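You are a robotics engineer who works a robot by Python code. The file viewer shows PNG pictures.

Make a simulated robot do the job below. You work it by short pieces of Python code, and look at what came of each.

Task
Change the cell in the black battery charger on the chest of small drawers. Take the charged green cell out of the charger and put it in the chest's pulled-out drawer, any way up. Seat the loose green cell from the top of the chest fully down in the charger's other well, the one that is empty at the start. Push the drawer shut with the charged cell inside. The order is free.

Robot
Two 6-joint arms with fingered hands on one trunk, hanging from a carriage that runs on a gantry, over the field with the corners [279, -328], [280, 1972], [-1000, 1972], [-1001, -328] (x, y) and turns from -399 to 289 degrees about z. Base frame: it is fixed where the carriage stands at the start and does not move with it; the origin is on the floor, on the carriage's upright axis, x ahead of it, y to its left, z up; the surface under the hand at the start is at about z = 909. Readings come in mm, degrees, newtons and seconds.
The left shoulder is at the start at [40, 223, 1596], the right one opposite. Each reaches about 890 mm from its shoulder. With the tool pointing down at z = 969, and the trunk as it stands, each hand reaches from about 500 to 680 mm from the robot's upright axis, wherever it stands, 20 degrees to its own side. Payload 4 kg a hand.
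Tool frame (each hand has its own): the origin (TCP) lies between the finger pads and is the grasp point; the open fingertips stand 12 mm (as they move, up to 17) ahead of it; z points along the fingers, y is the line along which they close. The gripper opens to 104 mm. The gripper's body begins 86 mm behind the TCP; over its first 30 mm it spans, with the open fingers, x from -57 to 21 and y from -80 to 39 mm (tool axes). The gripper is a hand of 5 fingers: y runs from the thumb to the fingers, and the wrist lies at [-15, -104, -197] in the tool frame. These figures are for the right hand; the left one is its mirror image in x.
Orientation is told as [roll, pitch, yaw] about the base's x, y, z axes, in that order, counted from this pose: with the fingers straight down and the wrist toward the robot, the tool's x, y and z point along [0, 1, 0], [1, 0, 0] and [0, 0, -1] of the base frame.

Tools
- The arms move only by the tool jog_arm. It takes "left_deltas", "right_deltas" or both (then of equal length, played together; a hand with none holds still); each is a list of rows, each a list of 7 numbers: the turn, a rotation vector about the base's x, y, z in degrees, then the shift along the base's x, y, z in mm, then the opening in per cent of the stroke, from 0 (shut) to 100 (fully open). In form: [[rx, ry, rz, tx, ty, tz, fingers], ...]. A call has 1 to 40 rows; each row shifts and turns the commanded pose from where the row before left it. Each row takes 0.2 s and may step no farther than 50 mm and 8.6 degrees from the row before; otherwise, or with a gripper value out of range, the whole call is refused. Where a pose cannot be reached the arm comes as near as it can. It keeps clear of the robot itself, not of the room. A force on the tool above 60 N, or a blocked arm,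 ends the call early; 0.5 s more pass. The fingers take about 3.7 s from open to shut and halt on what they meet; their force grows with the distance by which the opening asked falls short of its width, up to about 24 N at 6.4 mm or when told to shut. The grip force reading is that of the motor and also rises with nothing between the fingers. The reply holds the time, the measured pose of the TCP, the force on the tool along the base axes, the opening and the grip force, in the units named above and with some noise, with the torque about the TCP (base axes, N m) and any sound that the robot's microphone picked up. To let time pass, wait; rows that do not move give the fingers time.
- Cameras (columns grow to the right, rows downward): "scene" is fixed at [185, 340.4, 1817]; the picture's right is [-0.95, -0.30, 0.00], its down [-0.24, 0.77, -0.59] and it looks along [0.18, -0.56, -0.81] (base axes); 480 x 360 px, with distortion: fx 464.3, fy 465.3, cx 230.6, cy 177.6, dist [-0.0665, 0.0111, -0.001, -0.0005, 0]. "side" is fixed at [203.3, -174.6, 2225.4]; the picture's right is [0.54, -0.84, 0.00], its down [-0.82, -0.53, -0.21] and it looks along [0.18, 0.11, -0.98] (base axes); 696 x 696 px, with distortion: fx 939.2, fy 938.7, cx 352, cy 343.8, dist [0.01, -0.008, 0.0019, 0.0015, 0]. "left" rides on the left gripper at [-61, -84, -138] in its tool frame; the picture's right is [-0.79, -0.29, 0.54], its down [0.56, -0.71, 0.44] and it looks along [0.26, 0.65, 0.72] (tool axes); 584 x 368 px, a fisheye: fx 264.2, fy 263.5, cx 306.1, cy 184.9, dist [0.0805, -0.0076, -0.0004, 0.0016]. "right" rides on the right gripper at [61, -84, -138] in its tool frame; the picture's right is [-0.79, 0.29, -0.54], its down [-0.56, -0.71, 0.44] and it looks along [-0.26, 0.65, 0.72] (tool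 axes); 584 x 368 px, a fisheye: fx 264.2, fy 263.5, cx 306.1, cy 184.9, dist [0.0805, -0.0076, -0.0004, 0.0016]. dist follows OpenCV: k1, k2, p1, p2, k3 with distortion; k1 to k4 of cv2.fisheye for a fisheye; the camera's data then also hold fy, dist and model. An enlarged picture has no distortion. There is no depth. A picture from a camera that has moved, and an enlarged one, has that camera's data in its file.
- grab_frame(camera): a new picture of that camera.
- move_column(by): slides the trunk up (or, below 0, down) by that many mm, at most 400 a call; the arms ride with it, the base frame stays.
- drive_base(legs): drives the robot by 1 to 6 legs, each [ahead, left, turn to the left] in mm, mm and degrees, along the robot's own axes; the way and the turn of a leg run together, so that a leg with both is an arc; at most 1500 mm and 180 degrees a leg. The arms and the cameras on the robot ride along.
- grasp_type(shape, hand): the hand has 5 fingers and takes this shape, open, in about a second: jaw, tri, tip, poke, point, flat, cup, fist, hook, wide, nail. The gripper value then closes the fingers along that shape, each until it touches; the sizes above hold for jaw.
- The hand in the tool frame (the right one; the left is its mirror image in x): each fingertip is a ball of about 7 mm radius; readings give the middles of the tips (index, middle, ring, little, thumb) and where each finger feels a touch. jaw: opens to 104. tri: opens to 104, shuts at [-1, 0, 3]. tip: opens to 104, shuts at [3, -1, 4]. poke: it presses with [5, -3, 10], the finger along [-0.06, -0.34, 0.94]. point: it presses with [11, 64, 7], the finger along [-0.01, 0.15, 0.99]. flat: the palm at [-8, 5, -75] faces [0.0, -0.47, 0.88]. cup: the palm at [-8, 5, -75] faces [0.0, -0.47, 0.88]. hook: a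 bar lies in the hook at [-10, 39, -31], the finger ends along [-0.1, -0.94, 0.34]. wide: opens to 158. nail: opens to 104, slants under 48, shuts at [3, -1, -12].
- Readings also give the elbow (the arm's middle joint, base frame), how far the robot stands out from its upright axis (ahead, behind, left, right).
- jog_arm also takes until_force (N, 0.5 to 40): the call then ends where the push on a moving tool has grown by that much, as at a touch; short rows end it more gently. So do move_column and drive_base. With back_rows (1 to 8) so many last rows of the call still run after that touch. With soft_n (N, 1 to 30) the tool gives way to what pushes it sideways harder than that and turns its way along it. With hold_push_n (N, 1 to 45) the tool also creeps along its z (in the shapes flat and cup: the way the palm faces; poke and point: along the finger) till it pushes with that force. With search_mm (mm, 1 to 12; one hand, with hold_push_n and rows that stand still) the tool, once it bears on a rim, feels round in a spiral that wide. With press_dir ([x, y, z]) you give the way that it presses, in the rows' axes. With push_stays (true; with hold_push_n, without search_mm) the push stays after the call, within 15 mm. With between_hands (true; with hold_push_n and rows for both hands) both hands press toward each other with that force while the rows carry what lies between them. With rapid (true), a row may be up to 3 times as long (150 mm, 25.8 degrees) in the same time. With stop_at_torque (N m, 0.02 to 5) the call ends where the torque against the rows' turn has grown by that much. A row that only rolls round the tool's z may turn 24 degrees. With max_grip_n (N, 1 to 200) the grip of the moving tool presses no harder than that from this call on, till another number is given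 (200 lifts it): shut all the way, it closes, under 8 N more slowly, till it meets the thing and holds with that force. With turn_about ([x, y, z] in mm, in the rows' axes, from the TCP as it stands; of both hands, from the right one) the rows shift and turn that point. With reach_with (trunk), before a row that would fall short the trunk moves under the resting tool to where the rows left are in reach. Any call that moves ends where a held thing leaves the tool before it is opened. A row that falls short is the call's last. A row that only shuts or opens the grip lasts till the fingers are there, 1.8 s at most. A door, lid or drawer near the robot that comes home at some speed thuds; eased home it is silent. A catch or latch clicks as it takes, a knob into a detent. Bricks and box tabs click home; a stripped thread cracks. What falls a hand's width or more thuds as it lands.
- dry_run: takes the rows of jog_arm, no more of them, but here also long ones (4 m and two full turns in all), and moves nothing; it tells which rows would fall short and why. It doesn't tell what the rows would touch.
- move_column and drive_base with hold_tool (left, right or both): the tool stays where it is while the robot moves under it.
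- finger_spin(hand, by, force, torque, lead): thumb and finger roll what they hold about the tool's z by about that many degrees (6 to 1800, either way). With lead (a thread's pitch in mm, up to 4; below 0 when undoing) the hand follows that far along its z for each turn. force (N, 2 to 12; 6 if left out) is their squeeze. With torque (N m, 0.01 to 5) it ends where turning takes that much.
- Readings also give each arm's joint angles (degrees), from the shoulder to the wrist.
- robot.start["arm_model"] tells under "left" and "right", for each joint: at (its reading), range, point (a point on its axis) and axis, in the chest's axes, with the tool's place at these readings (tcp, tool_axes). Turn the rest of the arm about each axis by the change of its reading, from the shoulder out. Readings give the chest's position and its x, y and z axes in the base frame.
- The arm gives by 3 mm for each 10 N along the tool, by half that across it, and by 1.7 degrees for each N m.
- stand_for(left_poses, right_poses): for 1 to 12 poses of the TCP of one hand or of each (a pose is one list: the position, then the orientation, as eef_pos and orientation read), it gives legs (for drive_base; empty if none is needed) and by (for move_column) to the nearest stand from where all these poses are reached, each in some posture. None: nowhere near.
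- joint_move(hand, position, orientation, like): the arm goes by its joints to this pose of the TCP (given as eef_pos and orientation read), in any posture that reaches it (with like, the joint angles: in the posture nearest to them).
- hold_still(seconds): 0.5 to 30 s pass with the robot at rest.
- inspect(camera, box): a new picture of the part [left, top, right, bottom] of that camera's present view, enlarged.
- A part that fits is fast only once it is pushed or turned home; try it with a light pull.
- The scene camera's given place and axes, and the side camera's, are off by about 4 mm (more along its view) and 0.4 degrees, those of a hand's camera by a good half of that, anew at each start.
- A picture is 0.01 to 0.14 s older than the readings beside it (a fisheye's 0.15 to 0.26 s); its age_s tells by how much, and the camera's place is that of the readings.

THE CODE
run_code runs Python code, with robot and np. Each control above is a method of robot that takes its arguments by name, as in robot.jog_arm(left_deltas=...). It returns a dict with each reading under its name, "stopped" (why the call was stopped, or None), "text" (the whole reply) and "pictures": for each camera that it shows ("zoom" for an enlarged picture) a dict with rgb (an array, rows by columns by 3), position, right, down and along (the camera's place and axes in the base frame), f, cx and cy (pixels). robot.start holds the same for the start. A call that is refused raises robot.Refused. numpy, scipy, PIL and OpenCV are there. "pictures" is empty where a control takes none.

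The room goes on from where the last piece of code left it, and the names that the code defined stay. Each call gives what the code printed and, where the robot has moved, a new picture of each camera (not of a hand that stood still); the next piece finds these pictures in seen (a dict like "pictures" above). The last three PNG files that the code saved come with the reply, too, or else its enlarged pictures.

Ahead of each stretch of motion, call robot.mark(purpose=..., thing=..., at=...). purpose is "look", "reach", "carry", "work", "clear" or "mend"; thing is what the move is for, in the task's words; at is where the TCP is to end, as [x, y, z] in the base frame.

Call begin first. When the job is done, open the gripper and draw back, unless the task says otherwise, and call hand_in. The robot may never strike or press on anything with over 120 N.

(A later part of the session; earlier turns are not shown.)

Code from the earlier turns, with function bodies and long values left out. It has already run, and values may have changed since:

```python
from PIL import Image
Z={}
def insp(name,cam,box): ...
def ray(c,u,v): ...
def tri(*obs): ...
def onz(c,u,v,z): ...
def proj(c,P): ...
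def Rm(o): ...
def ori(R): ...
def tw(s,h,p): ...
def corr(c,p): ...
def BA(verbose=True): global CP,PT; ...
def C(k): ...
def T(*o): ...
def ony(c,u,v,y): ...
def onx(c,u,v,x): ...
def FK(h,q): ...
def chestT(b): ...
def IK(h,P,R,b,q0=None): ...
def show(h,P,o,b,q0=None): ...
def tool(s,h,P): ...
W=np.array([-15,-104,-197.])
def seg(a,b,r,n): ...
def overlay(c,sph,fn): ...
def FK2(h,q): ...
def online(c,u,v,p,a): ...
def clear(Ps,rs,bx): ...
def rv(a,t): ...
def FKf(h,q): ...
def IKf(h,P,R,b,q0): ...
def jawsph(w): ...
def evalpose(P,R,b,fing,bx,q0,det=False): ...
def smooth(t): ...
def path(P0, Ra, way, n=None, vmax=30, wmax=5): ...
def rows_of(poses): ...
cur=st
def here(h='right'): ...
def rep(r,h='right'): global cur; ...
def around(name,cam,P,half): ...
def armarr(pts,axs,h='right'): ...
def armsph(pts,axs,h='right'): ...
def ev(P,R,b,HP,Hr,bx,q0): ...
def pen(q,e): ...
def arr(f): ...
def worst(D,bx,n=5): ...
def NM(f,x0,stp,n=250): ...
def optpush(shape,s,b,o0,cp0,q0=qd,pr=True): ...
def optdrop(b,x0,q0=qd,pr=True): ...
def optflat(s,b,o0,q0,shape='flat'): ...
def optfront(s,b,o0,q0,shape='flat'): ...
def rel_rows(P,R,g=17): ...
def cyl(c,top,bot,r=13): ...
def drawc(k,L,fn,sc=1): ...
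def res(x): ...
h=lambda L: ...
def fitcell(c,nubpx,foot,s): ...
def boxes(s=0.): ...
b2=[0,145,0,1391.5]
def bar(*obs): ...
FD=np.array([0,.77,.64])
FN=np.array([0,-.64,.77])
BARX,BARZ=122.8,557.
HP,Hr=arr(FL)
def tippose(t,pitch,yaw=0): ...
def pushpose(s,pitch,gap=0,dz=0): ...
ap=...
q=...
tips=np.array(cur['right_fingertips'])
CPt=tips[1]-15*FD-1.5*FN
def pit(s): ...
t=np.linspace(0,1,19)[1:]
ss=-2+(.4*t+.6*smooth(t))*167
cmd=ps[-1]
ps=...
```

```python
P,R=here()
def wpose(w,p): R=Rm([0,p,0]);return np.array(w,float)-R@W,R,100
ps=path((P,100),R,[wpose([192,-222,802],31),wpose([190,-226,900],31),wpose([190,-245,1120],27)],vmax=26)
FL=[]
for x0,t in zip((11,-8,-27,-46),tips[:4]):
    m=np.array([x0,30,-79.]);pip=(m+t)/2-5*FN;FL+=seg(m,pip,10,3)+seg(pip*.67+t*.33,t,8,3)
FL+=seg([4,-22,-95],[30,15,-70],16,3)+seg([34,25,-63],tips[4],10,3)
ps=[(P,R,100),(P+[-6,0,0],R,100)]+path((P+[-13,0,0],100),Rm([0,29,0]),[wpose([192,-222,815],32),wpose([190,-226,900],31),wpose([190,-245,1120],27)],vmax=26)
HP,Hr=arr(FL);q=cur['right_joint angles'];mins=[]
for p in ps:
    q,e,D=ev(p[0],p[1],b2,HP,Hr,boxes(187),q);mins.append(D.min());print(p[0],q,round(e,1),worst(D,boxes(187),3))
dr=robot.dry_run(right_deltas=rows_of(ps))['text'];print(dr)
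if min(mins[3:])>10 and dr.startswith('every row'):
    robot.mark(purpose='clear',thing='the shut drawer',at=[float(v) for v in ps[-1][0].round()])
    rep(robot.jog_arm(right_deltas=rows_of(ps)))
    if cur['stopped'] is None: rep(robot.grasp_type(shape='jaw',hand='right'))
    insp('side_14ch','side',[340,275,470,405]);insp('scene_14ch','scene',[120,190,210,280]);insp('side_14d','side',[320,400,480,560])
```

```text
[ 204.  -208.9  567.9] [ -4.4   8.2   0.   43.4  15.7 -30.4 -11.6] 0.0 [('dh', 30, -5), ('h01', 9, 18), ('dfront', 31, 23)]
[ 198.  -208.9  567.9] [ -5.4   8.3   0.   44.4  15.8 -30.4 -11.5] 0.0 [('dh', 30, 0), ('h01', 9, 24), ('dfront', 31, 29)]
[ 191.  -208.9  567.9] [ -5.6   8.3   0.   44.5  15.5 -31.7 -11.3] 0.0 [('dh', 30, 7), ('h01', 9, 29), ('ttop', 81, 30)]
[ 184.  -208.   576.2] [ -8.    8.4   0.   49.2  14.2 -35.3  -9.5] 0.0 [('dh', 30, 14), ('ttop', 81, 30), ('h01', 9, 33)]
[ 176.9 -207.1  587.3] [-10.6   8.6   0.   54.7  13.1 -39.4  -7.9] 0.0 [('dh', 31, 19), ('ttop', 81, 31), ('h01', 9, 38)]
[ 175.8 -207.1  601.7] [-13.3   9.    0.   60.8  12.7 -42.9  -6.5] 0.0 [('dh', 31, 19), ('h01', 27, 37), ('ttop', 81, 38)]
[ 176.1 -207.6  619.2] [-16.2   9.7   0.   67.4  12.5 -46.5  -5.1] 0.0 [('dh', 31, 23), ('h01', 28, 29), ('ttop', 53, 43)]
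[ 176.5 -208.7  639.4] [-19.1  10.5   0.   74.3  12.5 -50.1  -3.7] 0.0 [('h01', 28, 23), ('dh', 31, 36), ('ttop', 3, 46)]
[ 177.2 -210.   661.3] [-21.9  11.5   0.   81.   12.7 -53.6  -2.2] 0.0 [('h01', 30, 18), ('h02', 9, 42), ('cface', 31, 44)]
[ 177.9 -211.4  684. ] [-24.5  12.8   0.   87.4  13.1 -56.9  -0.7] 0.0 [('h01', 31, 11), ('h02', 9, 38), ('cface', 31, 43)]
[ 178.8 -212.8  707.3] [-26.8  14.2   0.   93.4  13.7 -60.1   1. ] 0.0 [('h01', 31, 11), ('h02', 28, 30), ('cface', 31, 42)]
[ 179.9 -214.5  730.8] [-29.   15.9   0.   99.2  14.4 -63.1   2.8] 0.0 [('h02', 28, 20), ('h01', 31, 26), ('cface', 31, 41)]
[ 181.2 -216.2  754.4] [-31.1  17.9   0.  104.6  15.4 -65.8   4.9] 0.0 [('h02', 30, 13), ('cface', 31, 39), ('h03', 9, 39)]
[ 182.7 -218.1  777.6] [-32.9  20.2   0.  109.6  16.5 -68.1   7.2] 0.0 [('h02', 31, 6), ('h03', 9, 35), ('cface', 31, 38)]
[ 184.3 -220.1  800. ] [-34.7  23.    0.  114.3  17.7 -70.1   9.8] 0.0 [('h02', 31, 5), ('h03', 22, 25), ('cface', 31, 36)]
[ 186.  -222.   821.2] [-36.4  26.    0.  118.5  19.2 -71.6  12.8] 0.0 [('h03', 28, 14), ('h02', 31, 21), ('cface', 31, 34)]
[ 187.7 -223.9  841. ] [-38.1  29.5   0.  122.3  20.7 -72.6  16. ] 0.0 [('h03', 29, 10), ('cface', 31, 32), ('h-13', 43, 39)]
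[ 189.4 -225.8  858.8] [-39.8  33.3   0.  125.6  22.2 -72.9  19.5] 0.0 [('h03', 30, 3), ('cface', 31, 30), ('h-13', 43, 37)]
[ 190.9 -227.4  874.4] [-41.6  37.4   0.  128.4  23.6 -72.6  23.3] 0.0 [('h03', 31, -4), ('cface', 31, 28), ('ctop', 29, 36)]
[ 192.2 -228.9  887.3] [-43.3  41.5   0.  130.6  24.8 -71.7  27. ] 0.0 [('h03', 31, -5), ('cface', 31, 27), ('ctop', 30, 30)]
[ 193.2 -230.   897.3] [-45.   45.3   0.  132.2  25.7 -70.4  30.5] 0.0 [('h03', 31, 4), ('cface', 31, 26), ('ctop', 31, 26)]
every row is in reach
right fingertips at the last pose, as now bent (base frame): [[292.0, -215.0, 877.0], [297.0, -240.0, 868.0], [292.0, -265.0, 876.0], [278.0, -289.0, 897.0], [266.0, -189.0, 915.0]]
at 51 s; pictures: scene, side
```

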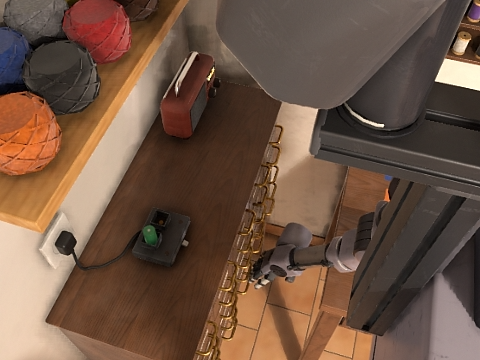

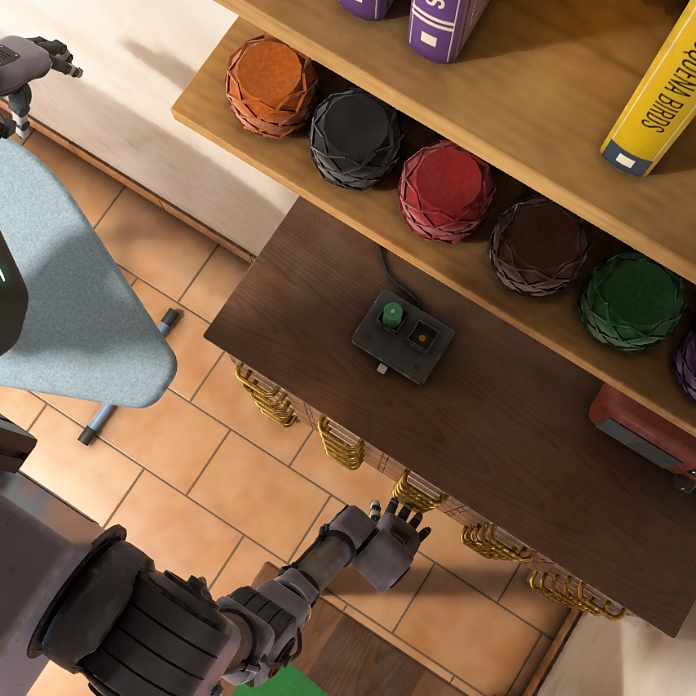

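```python
ps=[(P,R,100),(P+[-6,0,0],R,100)]+path((P+[-13,0,0],100),Rm([0,29,0]),[wpose([195,-222,820],35),wpose([194,-226,900],38),wpose([194,-235,1095],38)],vmax=28)
q=cur['right_joint angles'];mins=[]
for p in ps:
    q,e,D=ev(p[0],p[1],b2,HP,Hr,boxes(187),q);mins.append(round(D.min()))
print(mins,q,IKf('right',p[0],p[1],b2,q)[2][3],worst(ev(p[0],p[1],b2,*arr(jawsph(104)),boxes(187),q)[2],boxes(187),3))
dr=robot.dry_run(right_deltas=rows_of(ps))['text'];print(dr)
if min(mins[3:])>10 and dr.startswith('every row'):
    robot.mark(purpose='clear',thing='the shut drawer',at=[float(v) for v in ps[-1][0].round()])
    rep(robot.jog_arm(right_deltas=rows_of(ps)))
    if cur['stopped'] is None: rep(robot.grasp_type(shape='jaw',hand='right'))
    insp('side_14ch','side',[340,275,470,405]);insp('scene_14ch','scene',[120,190,210,280]);insp('side_14d','side',[320,400,480,560])
```

```text
[-5, 0, 7, 16, 24, 31, 38, 42, 44, 40, 40, 45, 43, 40, 40, 45, 45, 43, 41] [-39.7  34.4   0.  128.8  26.3 -85.2  20.8] [-117.8 -272.6 1153.7] [('h03', 29, 56), ('h-13', 43, 80), ('ctop', 9, 85)]
every row is in reach
right fingertips at the last pose, as now bent (base frame): [[247.0, -205.0, 837.0], [251.0, -230.0, 827.0], [248.0, -255.0, 836.0], [238.0, -279.0, 860.0], [230.0, -179.0, 880.0]]
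stopped None t 55.1
  eef_pos [156.6, -220.7, 877.0]
  orientation [-0.1, 37.7, 0.0]
  wrist_force [0.3, -0.5, -1.0]
  ft_torque [0.03, -0.03, -0.01]
  grip_width 0.0
  finger_force 0.1
  fingertips [[14.3, 96.4, -22.9], [-10.4, 106.2, -20.4], [-35.1, 97.6, -22.3], [-58.4, 75.2, -36.5], [41.5, 57.4, -46.4]]
  joint angles [-39.5, 34.6, 0.0, 128.9, 26.4, -85.1, 20.9]
  elbow [-116.6, -271.5, 1153.5]
  {"right joints allow a turn about the tool's z of": [90.0, -100.0]} [-0.2, 144.7, 1390.5] [-0.5, 143.7, -0.2] [563.0, 190.0, 451.0, 494.0]
stopped None t 56.0
  eef_pos [156.6, -221.1, 876.2]
  orientation [-0.1, 37.8, 0.0]
  wrist_force [-0.8, -0.1, 0.0]
  ft_torque [0.02, 0.02, -0.02]
  grip_width 100.0
  finger_force 0.1
  fingertips [[10.7, 60.7, 2.1], [-10.5, 61.9, 3.9], [-31.9, 66.6, -2.2], [-54.8, 58.2, -20.5], [8.4, -53.0, 4.3]]
  joint angles [-39.5, 34.7, 0.0, 128.8, 26.5, -85.1, 21.0]
  elbow [-116.1, -274.1, 1150.8]
  {} [-0.2, 144.5, 1390.5] [-0.5, 143.6, -0.2] [563.0, 190.0, 450.0, 495.0]
side_14ch 5.35 times; it has an f, cx and cy of its own (696, 696, 3)
scene_14ch 3.96 times; it has an f, cx and cy of its own (358, 480, 3)
side_14d 4.35 times; it has an f, cx and cy of its own (696, 696, 3)
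at 56 s; pictures: scene, right, side, 167_zoom.png, 168_zoom.png, 169_zoom.png
```

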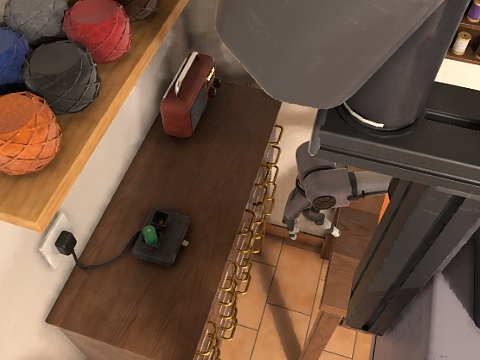

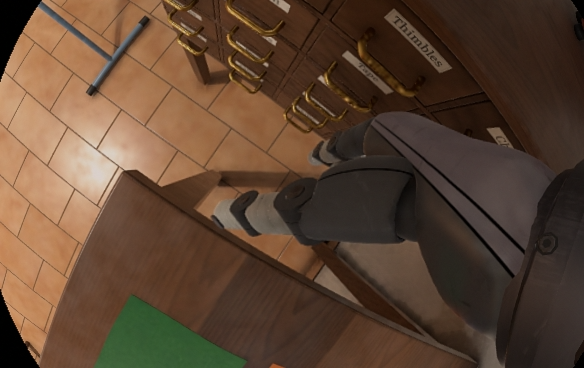

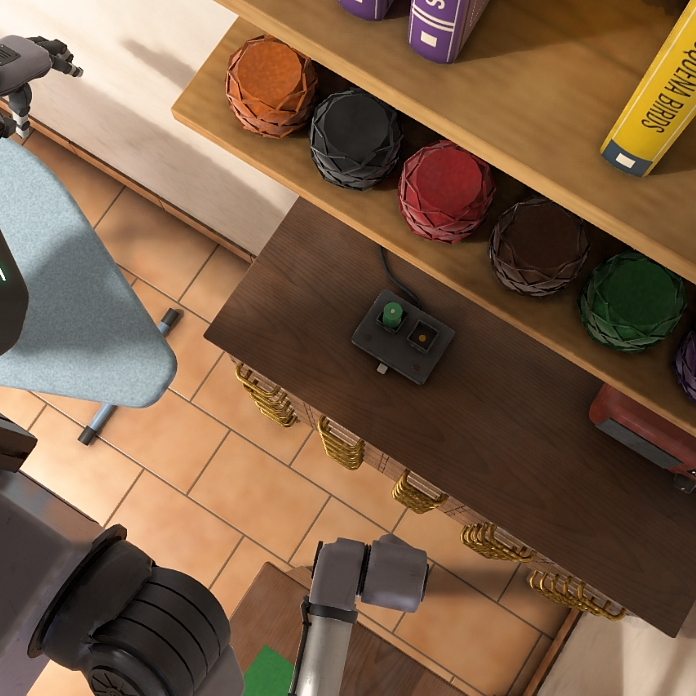

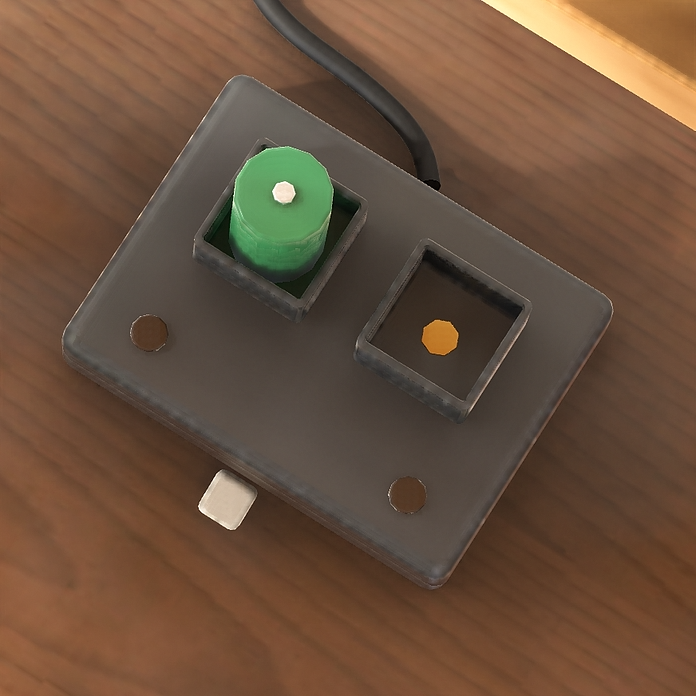

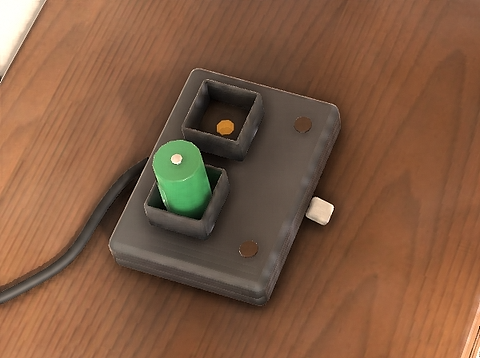

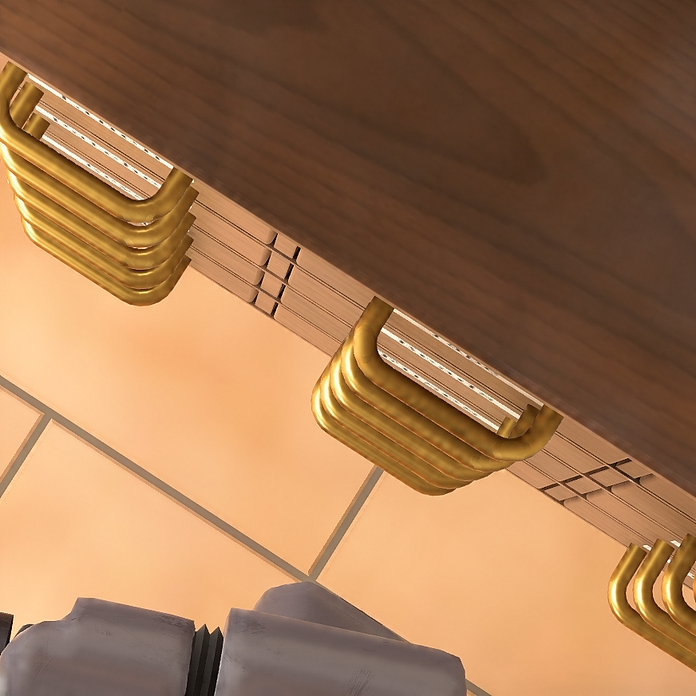

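Request:
hand_in()

```text
Handed in.
```

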